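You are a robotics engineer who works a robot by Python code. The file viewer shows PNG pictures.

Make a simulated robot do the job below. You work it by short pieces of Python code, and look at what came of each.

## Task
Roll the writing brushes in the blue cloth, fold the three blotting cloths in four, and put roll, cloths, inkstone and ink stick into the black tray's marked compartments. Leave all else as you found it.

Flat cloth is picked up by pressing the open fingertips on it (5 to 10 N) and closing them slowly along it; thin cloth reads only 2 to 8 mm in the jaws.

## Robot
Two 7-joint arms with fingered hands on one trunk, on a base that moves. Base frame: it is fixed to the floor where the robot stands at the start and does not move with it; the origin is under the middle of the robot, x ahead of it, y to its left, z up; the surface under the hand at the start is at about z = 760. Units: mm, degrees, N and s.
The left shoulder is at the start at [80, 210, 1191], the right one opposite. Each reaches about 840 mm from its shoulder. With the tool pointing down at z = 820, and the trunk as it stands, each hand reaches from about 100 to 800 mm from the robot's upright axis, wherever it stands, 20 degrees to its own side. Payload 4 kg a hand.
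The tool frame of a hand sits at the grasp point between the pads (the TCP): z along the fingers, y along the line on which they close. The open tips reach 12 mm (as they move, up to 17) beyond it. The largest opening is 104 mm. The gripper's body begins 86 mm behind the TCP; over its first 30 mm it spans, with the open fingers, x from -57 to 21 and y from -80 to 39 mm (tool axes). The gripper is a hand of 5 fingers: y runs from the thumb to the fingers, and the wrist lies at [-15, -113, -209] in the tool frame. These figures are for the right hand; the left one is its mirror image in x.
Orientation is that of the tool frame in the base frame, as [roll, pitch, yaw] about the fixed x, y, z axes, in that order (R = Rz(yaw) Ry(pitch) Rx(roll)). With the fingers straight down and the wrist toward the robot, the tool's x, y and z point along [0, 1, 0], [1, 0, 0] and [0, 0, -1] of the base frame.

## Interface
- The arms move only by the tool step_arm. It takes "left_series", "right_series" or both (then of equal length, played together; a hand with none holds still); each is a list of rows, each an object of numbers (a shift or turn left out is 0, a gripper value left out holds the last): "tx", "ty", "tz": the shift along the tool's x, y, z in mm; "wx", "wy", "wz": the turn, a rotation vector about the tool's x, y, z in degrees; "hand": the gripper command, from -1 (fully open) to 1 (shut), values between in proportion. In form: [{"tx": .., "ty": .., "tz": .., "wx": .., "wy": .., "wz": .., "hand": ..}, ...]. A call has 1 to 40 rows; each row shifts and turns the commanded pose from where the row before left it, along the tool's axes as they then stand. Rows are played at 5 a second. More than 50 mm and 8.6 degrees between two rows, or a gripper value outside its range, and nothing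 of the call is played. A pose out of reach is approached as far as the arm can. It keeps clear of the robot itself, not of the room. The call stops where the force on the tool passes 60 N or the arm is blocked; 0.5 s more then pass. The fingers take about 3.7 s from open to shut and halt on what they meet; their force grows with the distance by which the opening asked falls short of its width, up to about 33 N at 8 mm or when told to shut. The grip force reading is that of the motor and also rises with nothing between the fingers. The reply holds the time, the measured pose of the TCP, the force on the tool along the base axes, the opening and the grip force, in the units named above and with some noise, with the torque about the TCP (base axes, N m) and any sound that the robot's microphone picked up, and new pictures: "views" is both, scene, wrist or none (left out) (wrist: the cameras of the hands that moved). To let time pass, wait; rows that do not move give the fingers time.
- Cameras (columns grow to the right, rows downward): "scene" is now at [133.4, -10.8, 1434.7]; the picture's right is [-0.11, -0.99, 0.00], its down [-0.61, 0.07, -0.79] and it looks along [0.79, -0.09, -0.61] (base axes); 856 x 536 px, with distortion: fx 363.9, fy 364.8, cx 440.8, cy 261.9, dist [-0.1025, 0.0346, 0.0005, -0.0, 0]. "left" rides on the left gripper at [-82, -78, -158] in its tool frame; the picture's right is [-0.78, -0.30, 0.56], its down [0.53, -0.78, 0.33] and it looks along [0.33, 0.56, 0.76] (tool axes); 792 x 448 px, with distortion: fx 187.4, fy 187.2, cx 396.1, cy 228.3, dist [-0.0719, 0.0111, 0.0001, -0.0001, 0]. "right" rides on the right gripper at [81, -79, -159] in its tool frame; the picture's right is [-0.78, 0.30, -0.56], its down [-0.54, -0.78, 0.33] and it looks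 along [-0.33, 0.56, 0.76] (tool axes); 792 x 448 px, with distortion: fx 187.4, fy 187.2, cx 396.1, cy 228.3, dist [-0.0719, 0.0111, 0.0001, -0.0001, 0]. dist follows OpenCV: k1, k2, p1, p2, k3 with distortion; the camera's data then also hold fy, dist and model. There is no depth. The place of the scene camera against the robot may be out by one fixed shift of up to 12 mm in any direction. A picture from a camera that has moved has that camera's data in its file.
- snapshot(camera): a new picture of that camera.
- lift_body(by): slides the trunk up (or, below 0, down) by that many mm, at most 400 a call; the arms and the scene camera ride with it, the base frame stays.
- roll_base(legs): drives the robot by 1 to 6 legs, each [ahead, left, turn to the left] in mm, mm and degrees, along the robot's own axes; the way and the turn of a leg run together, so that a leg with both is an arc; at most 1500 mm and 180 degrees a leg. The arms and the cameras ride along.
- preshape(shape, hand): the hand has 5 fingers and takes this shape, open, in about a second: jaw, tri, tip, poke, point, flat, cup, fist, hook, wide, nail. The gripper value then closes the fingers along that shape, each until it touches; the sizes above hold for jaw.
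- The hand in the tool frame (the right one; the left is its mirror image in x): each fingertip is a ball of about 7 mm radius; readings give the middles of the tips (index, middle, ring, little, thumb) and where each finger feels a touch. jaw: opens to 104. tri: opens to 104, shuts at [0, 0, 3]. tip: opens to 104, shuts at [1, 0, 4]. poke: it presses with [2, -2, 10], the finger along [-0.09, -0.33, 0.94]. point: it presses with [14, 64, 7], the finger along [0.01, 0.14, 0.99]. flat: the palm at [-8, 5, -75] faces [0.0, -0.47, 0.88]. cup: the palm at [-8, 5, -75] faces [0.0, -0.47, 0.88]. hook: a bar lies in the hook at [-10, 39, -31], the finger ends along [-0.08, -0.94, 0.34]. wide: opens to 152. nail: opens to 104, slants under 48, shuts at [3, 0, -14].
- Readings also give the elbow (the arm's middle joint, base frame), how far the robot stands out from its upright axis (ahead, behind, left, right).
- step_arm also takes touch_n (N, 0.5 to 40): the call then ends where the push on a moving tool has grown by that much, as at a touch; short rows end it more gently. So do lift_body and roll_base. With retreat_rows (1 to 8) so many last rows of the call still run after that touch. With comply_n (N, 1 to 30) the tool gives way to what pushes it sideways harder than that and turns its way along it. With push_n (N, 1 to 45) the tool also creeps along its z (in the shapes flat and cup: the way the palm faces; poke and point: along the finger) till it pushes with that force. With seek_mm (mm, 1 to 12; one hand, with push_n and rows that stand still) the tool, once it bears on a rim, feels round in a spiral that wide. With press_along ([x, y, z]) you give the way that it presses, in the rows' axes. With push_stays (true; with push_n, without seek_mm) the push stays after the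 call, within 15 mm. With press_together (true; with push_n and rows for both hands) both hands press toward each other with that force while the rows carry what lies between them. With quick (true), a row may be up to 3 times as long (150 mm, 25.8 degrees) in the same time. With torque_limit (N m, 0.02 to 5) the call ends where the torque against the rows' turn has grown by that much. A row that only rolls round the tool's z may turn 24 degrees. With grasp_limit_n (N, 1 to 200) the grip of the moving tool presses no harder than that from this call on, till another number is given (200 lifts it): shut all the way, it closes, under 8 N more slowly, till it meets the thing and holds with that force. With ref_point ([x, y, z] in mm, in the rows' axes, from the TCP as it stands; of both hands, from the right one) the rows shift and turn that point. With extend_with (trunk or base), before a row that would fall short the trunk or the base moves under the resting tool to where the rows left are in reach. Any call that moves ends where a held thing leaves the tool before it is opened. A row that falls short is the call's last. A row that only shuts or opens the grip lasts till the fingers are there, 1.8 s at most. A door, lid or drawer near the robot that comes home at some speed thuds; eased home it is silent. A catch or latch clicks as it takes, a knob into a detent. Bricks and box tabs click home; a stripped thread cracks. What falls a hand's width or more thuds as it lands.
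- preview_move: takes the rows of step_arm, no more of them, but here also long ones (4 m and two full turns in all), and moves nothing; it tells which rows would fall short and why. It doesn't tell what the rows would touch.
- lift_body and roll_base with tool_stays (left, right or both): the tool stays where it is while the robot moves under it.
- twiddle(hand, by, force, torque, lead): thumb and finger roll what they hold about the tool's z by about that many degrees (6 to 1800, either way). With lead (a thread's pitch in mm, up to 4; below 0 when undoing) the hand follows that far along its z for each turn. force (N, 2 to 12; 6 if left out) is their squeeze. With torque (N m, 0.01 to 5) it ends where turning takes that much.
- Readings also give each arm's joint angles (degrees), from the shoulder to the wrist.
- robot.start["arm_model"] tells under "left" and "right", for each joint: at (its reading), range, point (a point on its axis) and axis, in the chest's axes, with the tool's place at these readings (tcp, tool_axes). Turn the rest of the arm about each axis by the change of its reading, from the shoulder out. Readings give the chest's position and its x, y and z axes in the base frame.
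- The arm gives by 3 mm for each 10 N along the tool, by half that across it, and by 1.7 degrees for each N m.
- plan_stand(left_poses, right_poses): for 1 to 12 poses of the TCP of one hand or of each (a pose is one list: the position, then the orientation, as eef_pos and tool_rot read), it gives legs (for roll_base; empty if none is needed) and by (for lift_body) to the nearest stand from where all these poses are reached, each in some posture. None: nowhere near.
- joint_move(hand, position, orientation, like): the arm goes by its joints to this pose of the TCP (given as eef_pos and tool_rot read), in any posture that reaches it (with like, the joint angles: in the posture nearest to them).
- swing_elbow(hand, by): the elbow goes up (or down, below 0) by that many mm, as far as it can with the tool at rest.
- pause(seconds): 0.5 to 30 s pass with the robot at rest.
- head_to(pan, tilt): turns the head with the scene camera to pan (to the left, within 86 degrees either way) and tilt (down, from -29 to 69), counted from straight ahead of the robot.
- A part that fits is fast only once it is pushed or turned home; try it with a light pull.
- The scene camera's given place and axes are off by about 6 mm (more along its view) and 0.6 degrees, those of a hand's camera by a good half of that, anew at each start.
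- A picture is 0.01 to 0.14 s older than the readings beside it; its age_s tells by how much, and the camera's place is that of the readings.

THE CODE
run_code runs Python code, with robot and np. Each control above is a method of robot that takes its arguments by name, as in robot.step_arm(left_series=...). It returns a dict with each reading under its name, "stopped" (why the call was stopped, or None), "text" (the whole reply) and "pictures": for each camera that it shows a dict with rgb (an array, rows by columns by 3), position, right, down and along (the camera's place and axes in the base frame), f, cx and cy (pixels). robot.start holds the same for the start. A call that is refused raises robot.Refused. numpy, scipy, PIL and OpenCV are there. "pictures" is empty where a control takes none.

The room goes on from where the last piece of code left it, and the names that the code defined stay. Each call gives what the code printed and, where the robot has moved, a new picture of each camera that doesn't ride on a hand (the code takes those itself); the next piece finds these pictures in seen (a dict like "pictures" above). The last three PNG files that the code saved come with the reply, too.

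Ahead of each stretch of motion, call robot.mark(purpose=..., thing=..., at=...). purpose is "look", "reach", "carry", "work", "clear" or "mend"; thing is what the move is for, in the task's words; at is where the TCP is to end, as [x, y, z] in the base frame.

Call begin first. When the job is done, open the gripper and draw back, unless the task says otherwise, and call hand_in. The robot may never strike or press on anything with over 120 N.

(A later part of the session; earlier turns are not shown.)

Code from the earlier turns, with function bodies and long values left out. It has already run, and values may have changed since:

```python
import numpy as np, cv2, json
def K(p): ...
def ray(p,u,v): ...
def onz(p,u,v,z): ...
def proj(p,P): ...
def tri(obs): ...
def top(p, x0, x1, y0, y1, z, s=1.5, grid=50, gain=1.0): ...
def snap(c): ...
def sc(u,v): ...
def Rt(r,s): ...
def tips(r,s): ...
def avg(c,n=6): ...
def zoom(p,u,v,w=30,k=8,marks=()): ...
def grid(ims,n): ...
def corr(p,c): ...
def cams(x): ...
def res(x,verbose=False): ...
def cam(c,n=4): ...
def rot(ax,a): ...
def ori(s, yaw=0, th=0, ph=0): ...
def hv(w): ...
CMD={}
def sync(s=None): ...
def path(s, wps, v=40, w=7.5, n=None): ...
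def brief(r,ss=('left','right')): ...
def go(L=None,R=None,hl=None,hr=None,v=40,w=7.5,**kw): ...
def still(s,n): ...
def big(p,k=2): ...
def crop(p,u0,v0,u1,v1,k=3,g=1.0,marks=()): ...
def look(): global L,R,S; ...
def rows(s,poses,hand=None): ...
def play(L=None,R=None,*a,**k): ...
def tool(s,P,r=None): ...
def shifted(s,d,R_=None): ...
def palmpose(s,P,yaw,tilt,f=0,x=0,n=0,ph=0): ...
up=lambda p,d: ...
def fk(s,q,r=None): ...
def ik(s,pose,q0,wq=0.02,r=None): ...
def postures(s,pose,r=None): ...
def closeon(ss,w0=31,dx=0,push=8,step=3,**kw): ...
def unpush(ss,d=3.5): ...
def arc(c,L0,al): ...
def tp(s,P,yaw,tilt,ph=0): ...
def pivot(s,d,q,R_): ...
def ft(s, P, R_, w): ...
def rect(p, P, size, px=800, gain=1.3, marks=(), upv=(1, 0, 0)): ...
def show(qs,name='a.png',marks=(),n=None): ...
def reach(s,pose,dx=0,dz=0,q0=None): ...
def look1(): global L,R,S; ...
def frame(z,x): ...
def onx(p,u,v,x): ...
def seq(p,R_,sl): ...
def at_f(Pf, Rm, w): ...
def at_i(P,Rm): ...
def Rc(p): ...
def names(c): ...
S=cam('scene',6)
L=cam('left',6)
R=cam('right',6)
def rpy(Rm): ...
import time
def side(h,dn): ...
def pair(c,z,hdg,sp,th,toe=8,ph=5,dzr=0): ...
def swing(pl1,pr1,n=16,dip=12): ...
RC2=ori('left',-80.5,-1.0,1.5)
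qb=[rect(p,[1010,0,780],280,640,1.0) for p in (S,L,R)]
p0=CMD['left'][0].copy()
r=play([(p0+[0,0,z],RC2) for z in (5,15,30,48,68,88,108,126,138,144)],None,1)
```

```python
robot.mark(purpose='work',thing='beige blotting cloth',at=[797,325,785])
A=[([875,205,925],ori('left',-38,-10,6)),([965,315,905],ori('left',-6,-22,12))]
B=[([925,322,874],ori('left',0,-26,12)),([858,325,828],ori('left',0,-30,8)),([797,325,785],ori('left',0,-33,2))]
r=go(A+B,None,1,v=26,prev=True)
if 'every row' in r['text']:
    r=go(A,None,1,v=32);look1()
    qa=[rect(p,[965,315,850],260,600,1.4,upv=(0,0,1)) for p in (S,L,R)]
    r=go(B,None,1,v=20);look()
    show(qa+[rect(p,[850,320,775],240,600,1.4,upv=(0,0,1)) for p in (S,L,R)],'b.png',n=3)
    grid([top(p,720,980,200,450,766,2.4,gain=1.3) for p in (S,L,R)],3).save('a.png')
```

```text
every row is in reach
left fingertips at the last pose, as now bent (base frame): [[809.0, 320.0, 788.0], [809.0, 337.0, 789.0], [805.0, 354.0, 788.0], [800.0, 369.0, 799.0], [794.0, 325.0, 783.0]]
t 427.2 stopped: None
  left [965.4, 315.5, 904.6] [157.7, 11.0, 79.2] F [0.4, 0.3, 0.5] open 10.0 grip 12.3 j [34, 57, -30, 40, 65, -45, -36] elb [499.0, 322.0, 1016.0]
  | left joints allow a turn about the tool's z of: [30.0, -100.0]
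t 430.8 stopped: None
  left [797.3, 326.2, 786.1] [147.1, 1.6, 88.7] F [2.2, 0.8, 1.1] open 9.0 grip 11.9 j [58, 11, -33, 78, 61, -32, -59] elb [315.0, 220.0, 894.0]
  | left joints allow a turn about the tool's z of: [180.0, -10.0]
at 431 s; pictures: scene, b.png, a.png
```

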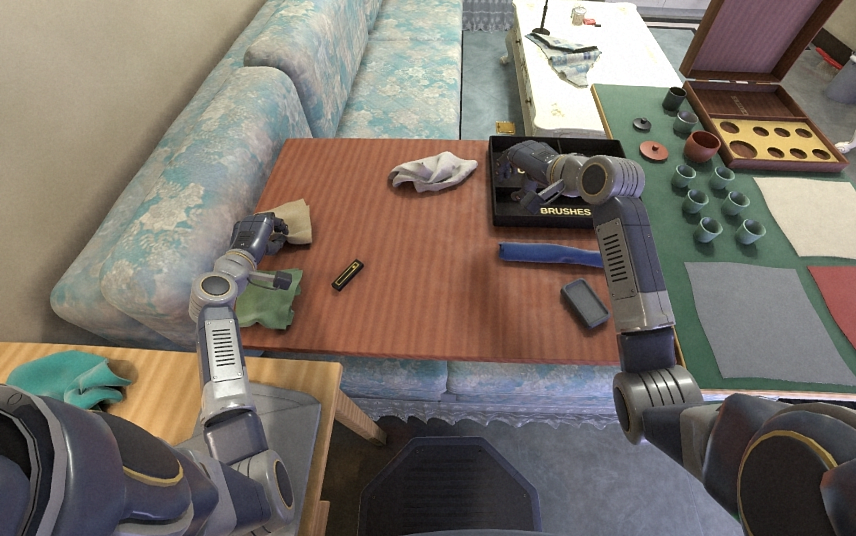

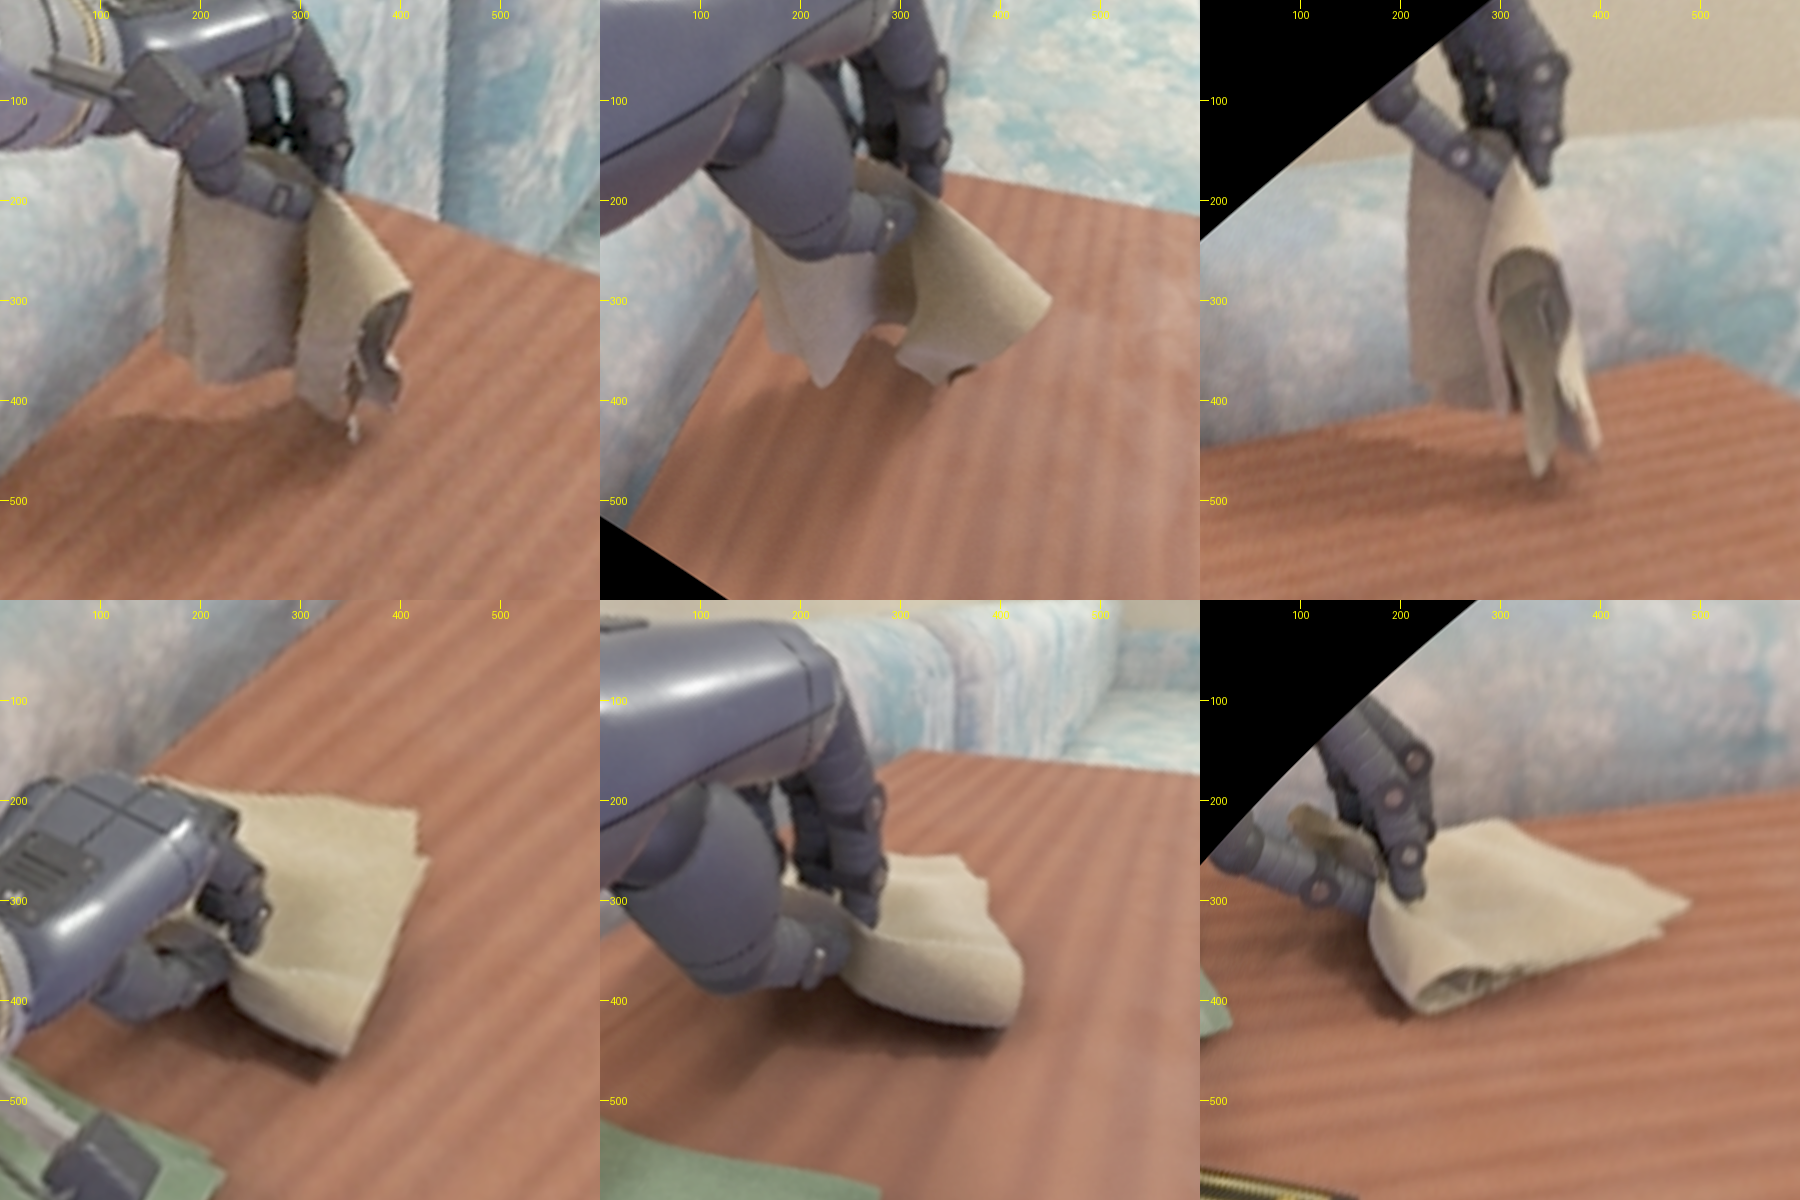

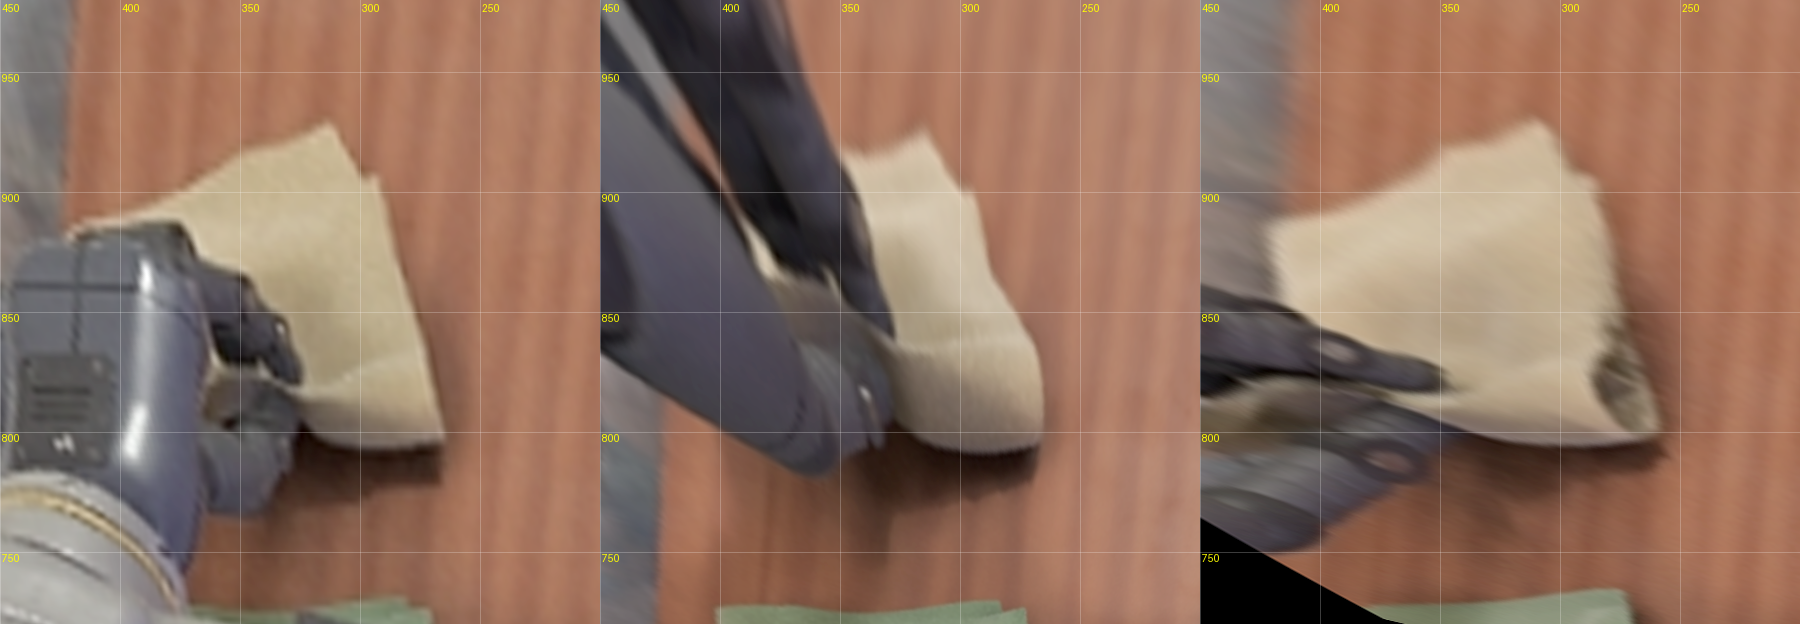

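```python
Rq=ori('left',-4,-33,2)
pl=np.array([792,305,783.])
robot.mark(purpose='clear',thing='beige blotting cloth',at=[785,290,860])
P=path('left',[(pl,Rq)],n=3)+[(pl+d,Rq) for d in ([0,0,0],[0,0,2],[-3,0,4],[-9,0,7],[-16,0,16],[-19,-2,34],[-14,-8,58],[-5,-18,80])]
r=play(P,None,[1,1,1,hv(12),hv(20),hv(28),hv(32)]);look()
grid([top(p,720,980,200,450,768,2.4,gain=1.3) for p in (S,L,R)],3).save('a.png')
S=cam('scene',8);R=cam('right',8);L=cam('left',8)
qb=[rect(p,[1000,10,780],260,640,0.9) for p in (S,L,R)];show(qb,'b.png')
```

```text
t 433.9 stopped: None
  left [787.8, 288.0, 862.5] [147.3, 1.6, 84.7] F [2.2, 1.2, 0.7] open 31.8 grip 0.0 j [56, 10, -32, 94, 47, -43, -42] elb [313.0, 215.0, 893.0]
  | left joints allow a turn about the tool's z of: [200.0, -250.0]
at 434 s; pictures: scene, a.png, b.png
```

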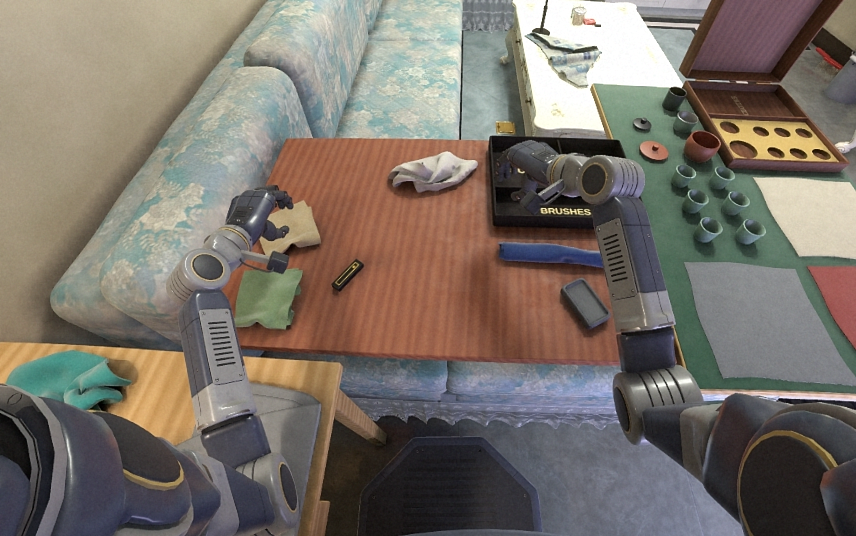

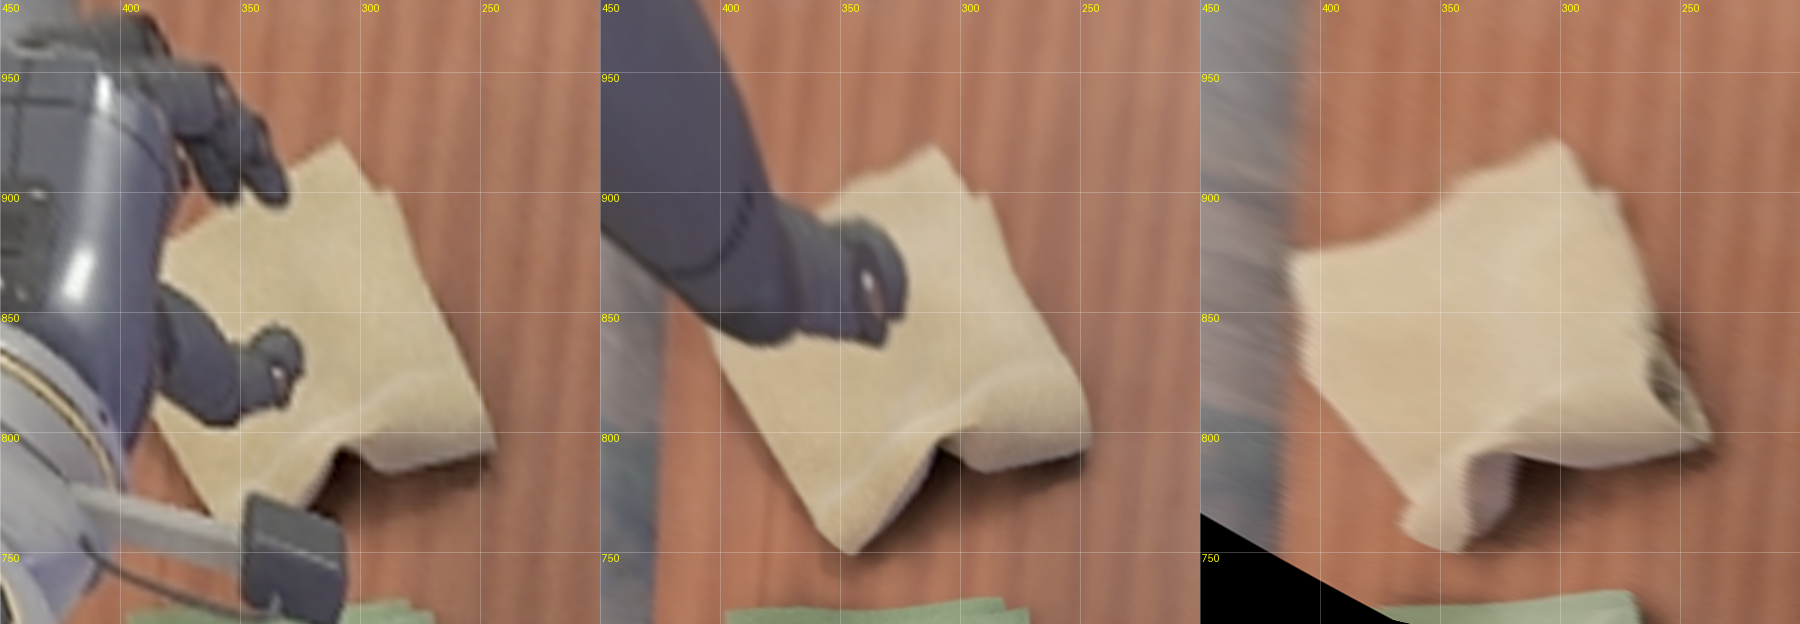

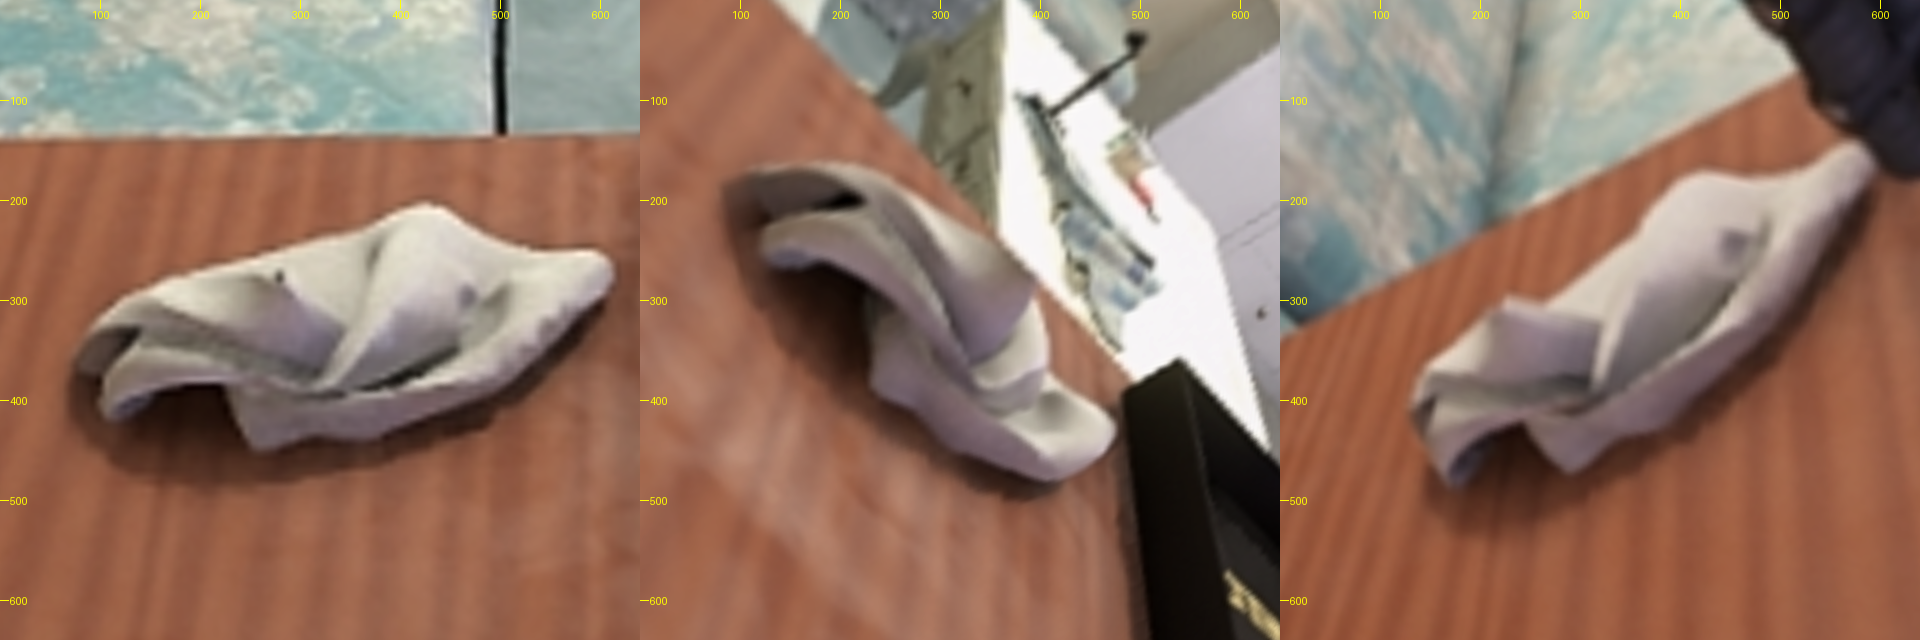

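```python
for nm,pts_ in dict(c=((252,450),(235,385),(293,472)),up=((226,392),(228,295),(245,420)),tube=((108,415),(125,255),(172,487)),peak=((278,272),(385,275),(228,298)),mid=((322,385),(335,372),(318,390))).items():
    print(nm,tri([(q,u,v) for q,(u,v) in zip(qb,pts_)]))
qc=[rect(p,[955,30,775],120,640,1.0,upv=(0,0,1)) for p in (S,L,R)];show(qc,'b.png')
```

```text
c (array([947.04530042,  36.84792414, 760.74126695]), [0.9, 2.0, 1.7])
up (array([974.16855225,  51.70418119, 770.41329775]), [4.8, 4.3, 1.1])
tube (array([965.11345714,  96.02391651, 762.93383817]), [0.9, 0.3, 1.1])
peak (array([979.68175729,  22.92603363, 822.96369405]), [1.6, 1.3, 0.3])
mid (array([958.11519743,   9.26011899, 785.07812789]), [1.1, 3.6, 2.6])
at 434 s; pictures: b.png
```

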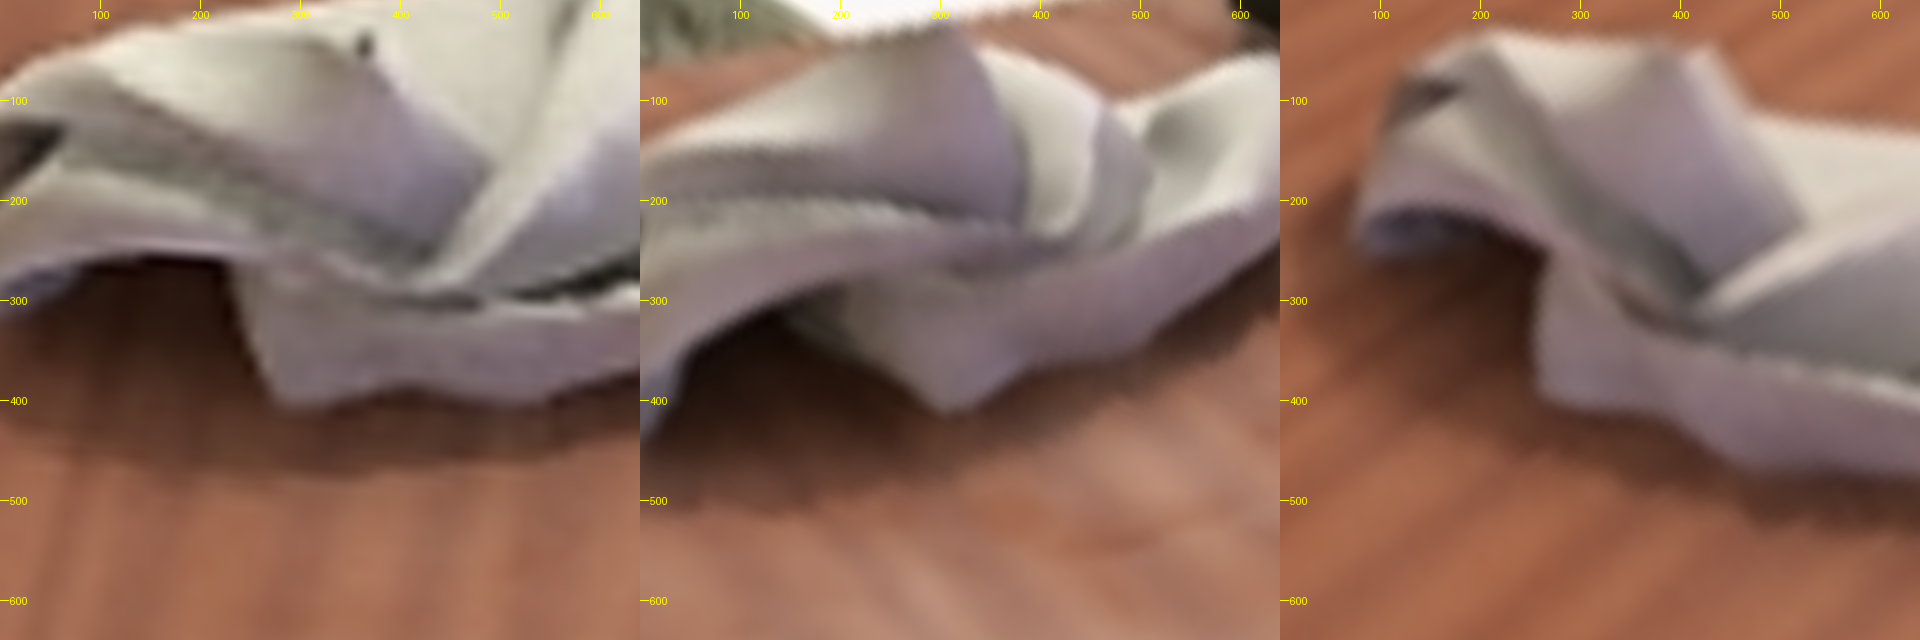

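```python
sync()
Rw=ori('right',12,-24,0)
pk=np.array([984,27,800.])
print(reach('right',(pk,Rw)))
robot.mark(purpose='reach',thing='white blotting cloth',at=pk.tolist())
r=go([([760,250,905],ori('left',-25,-38,8))],[([930,-20,872],Rw),(pk-Rw[:,2]*38,Rw)],hv(40),hv(46),v=32);look()
m=[pk+Rw[:,1]*30,pk-Rw[:,1]*30,pk]
show([rect(p,[985,25,800],170,640,1.0) for p in (S,L,R)],'b.png',marks=m)
```

```text
([-21, 64, -51, 4, -10, -13, 65], np.float64(0.2), [554, -159, 1050])
t 437.1 stopped: None
  left [759.8, 249.7, 905.1] [141.4, 6.3, 59.9] F [1.7, 0.6, 0.6] open 39.6 grip 0.0 j [63, 18, -34, 90, 76, -65, -60] elb [326.0, 252.0, 901.0]
  right [969.5, 24.4, 834.6] [156.2, 0.1, 102.0] F [1.9, 1.9, 1.3] open 45.2 grip 0.0 j [-18, 54, -21, 30, -16, -27, 38] elb [524.0, -177.0, 1000.0]
  | left joints allow a turn about the tool's z of: [150.0, -150.0]
  | right joints allow a turn about the tool's z of: [40.0, -10.0]
at 437 s; pictures: scene, b.png
```

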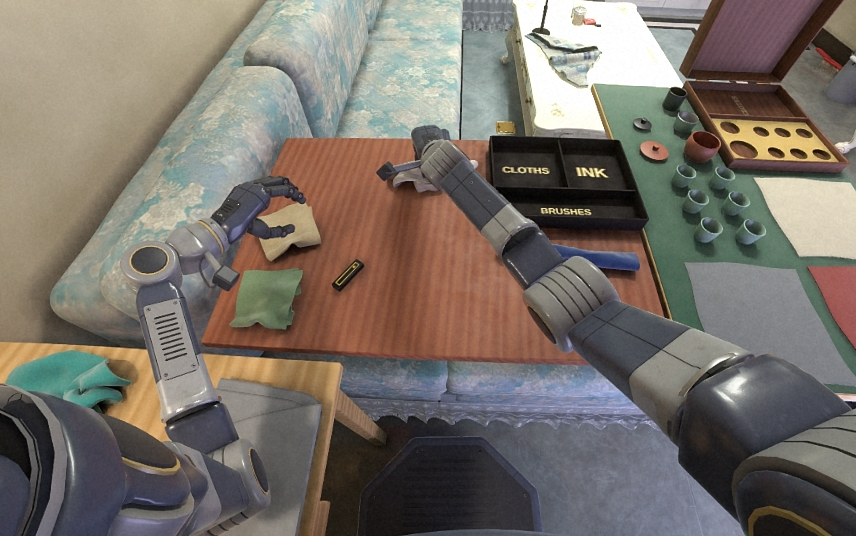

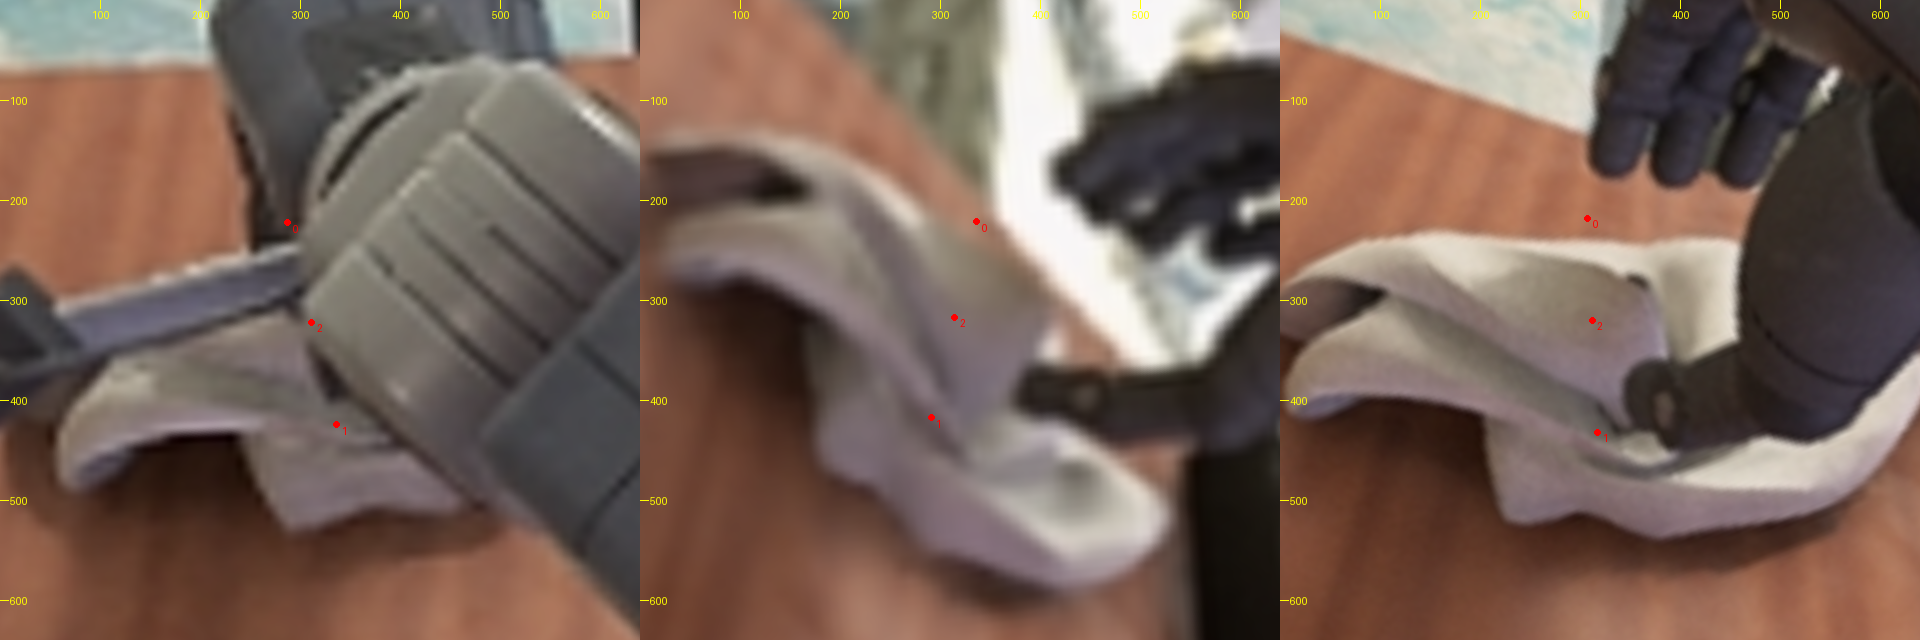

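```python
Rw=ori('right',14,-33,0);pk=np.array([982,30,803.])
print(reach('right',(pk,Rw)))
r=go(None,[(pk,Rw)],None,hv(44),v=14)
r=play(None,still('right',8),None,[hv(w) for w in (36,27,18,9,0)]+[1,1,1]);look1()
qa=[rect(p,[985,25,800],170,600,1.0) for p in (S,L,R)]
robot.mark(purpose='work',thing='white blotting cloth',at=[850,-10,1085])
RA=ori('right',15,-35,0)
r=go(None,[([975,28,840],Rw),([930,12,980],RA),([850,-10,1085],RA)],None,1,v=32);time.sleep(1.0);look1()
qs=[rect(p,[850,-10,950],400,600,1.0,upv=(0,0,1)) for p in (S,L,R)];show(qa+qs,n=3)
```

```text
([-18, 57, -39, 14, -62, -13, 102], np.float64(0.1), [536, -177, 1014])
t 438.4 stopped: None
  right [983.0, 30.5, 801.9] [146.9, 0.1, 103.8] F [2.2, 1.1, 1.4] open 44.4 grip 0.1 j [-20, 55, -23, 15, -73, -12, 98] elb [526.0, -167.0, 1006.0]
  | right joints allow a turn about the tool's z of: [20.0, -30.0]
t 442.1 stopped: None
  right [983.1, 30.5, 802.0] [146.9, 0.1, 103.7] F [2.3, 1.1, 1.3] open 9.2 grip 12.1 j [-20, 55, -23, 15, -73, -12, 98] elb [526.0, -167.0, 1006.0]
  | left_mean force: [1.71, 0.64, 0.64]
  | right_mean force: [2.24, 1.06, 1.33]
  | right joints allow a turn about the tool's z of: [20.0, -30.0]
t 445.2 stopped: None
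  right [849.8, -9.8, 1084.7] [145.3, 0.0, 104.8] F [1.3, 2.0, 2.0] open 6.8 grip 12.2 j [-7, 46, -26, 94, -4, -68, 22] elb [505.0, -226.0, 971.0]
  | right joints allow a turn about the tool's z of: [160.0, -190.0]
at 447 s; pictures: scene, a.png
```

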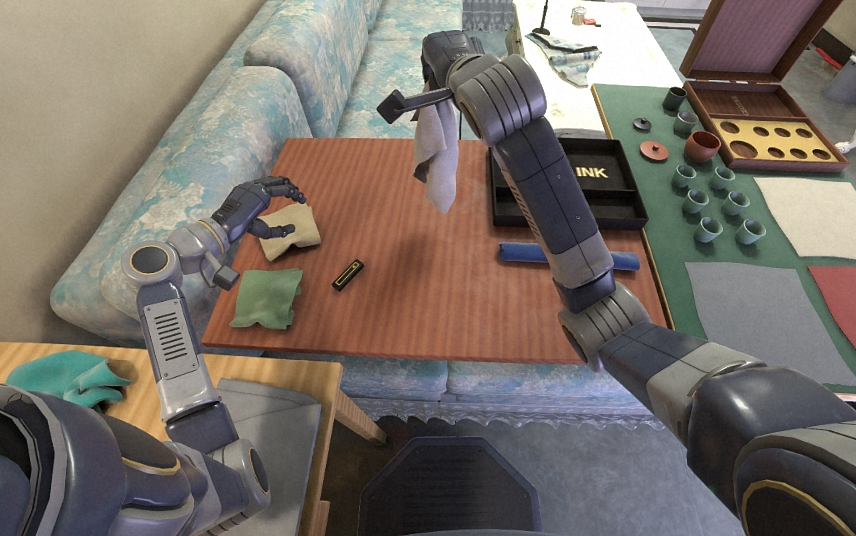

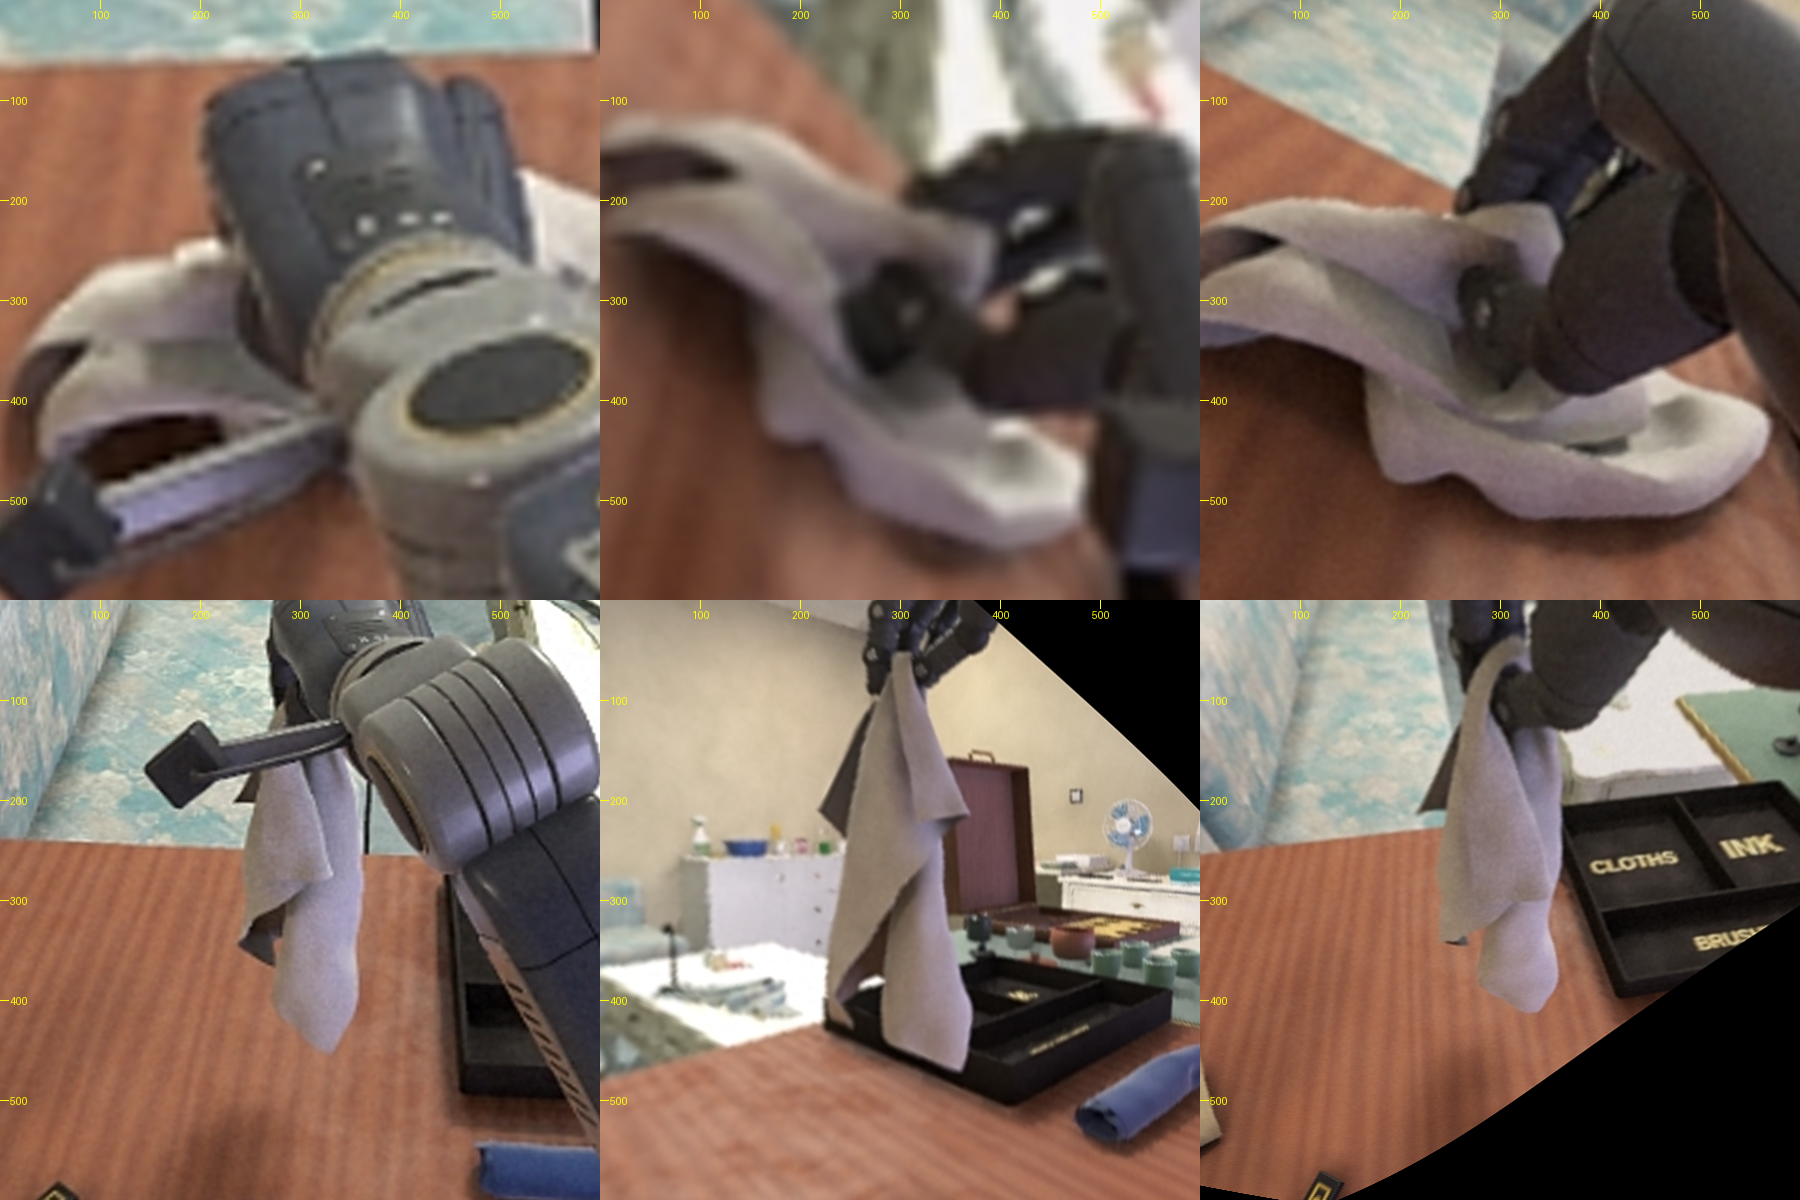

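```python
look1()
qs=[rect(p,[850,-10,950],400,600,1.0,upv=(0,0,1)) for p in (S,L,R)]
for nm,pts_ in dict(A=((332,277),(371,216),(345,300)),B=((233,202),(218,209),(219,212)),D=((330,452),(362,472),(335,412))).items():
    print(nm,tri([(q,u,v) for q,(u,v) in zip(qs,pts_)]))
qc=[rect(p,[830,-5,990],200,640,1.0,upv=(0,0,1)) for p in (S,L,R)];show(qc,'b.png')
```

```text
A (array([ 804.90025761,  -26.77004428, 1004.33351212]), [3.9, 0.5, 4.1])
B (array([ 879.46937445,   33.07775763, 1008.63575648]), [0.9, 1.0, 1.4])
D (array([814.93287127, -32.58718485, 834.83797817]), [1.5, 1.7, 0.2])
at 448 s; pictures: b.png
```

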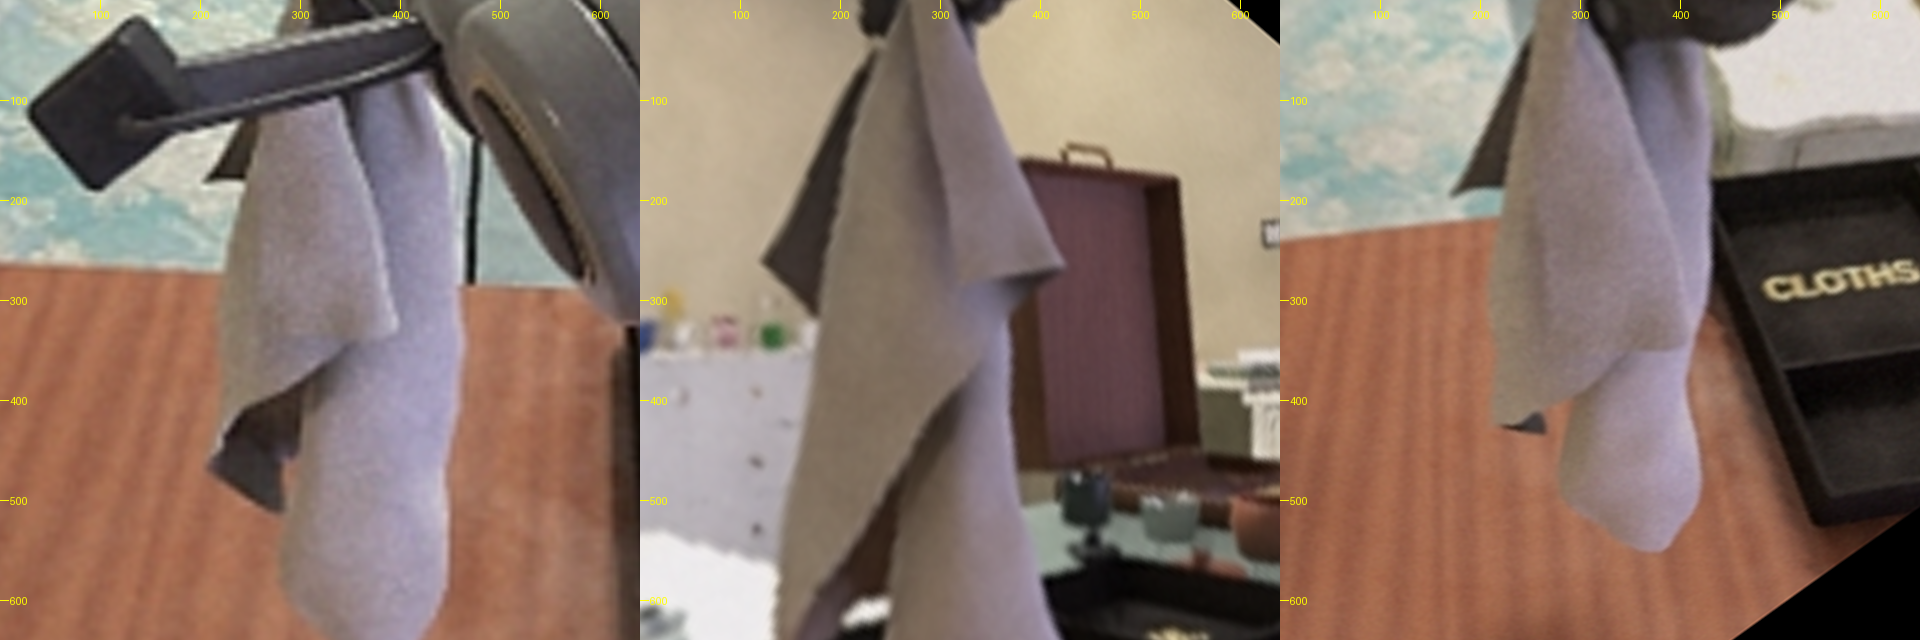

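```python
def sideL(h,dn):
    z=np.array([np.cos(np.radians(h))*np.cos(np.radians(dn)),np.sin(np.radians(h))*np.cos(np.radians(dn)),-np.sin(np.radians(dn))])
    y=np.array([-np.sin(np.radians(h)),np.cos(np.radians(h)),0]);return np.c_[np.cross(y,z),y,z]
LG=sideL(-58,28);print(LG.round(2))
RA=ori('right',57,-35,0)
pre=np.array([835,-8,1016.])-LG[:,2]*90
A=[(pre,LG)];B=[([835,-50,1085],RA)]
print(pre,reach('left',(pre,LG)))
r=go(A,B,hv(44),1,v=25,prev=True)
if 'every row' in r['text']:
    robot.mark(purpose='reach',thing='white blotting cloth',at=pre.round().tolist())
    r=go(A,B,hv(44),1,v=25);time.sleep(1.0);look1()
    qs2=[rect(p,[828,0,1010],200,640,1.0,upv=(0,0,1)) for p in (S,L,R)];show(qs2,'b.png')
```

```text
[[-0.25  0.85  0.47]
 [ 0.4   0.53 -0.75]
 [-0.88  0.   -0.47]]
[ 792.88981551   59.39038226 1058.25244065] ([17, 26, -24, 113, 16, -68, 71], np.float64(0.0), [410, 221, 914])
every row is in reach
left fingertips at the last pose, as now bent (base frame): [[818.0, 68.0, 1062.0], [814.0, 75.0, 1047.0], [809.0, 84.0, 1034.0], [801.0, 101.0, 1027.0], [770.0, 42.0, 1057.0]]
right fingertips at the last pose, as now bent (base frame): [[836.0, -39.0, 1088.0], [849.0, -49.0, 1088.0], [862.0, -60.0, 1088.0], [871.0, -74.0, 1099.0], [834.0, -50.0, 1084.0]]
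t 452.1 stopped: None
  left [791.8, 59.3, 1059.0] [179.6, 62.0, 121.9] F [2.2, 2.9, 1.3] open 43.6 grip 0.1 j [25, 28, -35, 114, 17, -67, 76] elb [410.0, 243.0, 918.0]
  right [835.3, -50.2, 1085.5] [144.9, -0.2, 146.9] F [1.7, 0.3, 1.7] open 6.8 grip 11.4 j [13, 51, -22, 82, 65, -69, -34] elb [516.0, -300.0, 989.0]
  | left joints allow a turn about the tool's z of: [220.0, -110.0]
  | right joints allow a turn about the tool's z of: [220.0, -130.0]
at 453 s; pictures: scene, b.png
```

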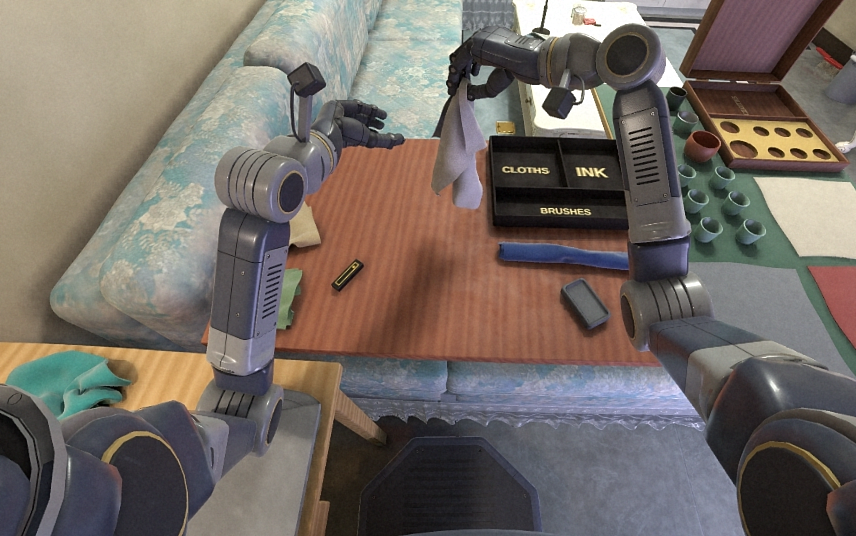

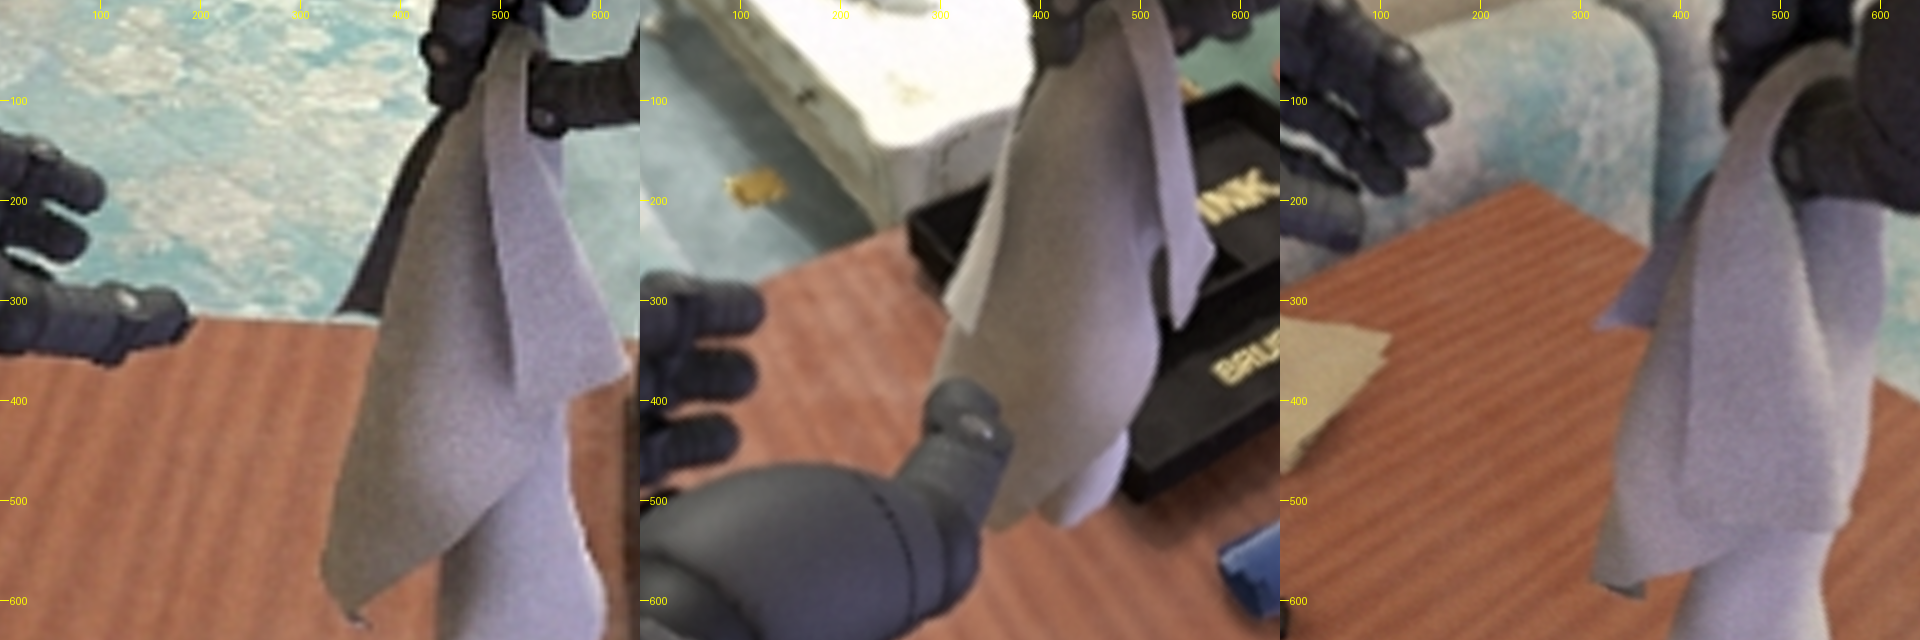

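```python
T_,er=tri([(qs2[0],332,315),(qs2[1],332,335),(qs2[2],312,328)]);print(T_,er)
def edgedir(views):
    N=[]
    for q,a,b in views:
        o=np.array(q['position']);ra=onz(q,*a,700);rb=onz(q,*b,700);ra=np.r_[ra[:2],700]-o;rb=np.r_[rb[:2],700]-o
        n_=np.cross(ra,rb);N.append(n_/np.linalg.norm(n_))
    u_,s_,vt=np.linalg.svd(np.array(N));return vt[-1],s_
print('lower',edgedir([(qs2[0],(332,315),(380,316)),(qs2[1],(332,335),(302,298)),(qs2[2],(312,328),(368,328))]))
print('upper',edgedir([(qs2[0],(332,315),(400,180)),(qs2[1],(332,335),(362,215)),(qs2[2],(312,328),(410,190))]))
qc=[rect(p,T_+[5,-10,5],110,640,1.2,upv=(0,0,1)) for p in (S,L,R)];show(qc,'b.png',marks=[T_])
```

```text
[ 823.00117597   -1.98633163 1011.2871522 ] [4.1, 3.6, 0.6]
lower (array([ 0.82926086, -0.25527889, -0.49715099]), array([1.38610599, 1.02536004, 0.16536923]))
upper (array([-0.20292558,  0.40490568, -0.89155628]), array([1.56403258, 0.74417314, 0.00290205]))
at 453 s; pictures: b.png
```

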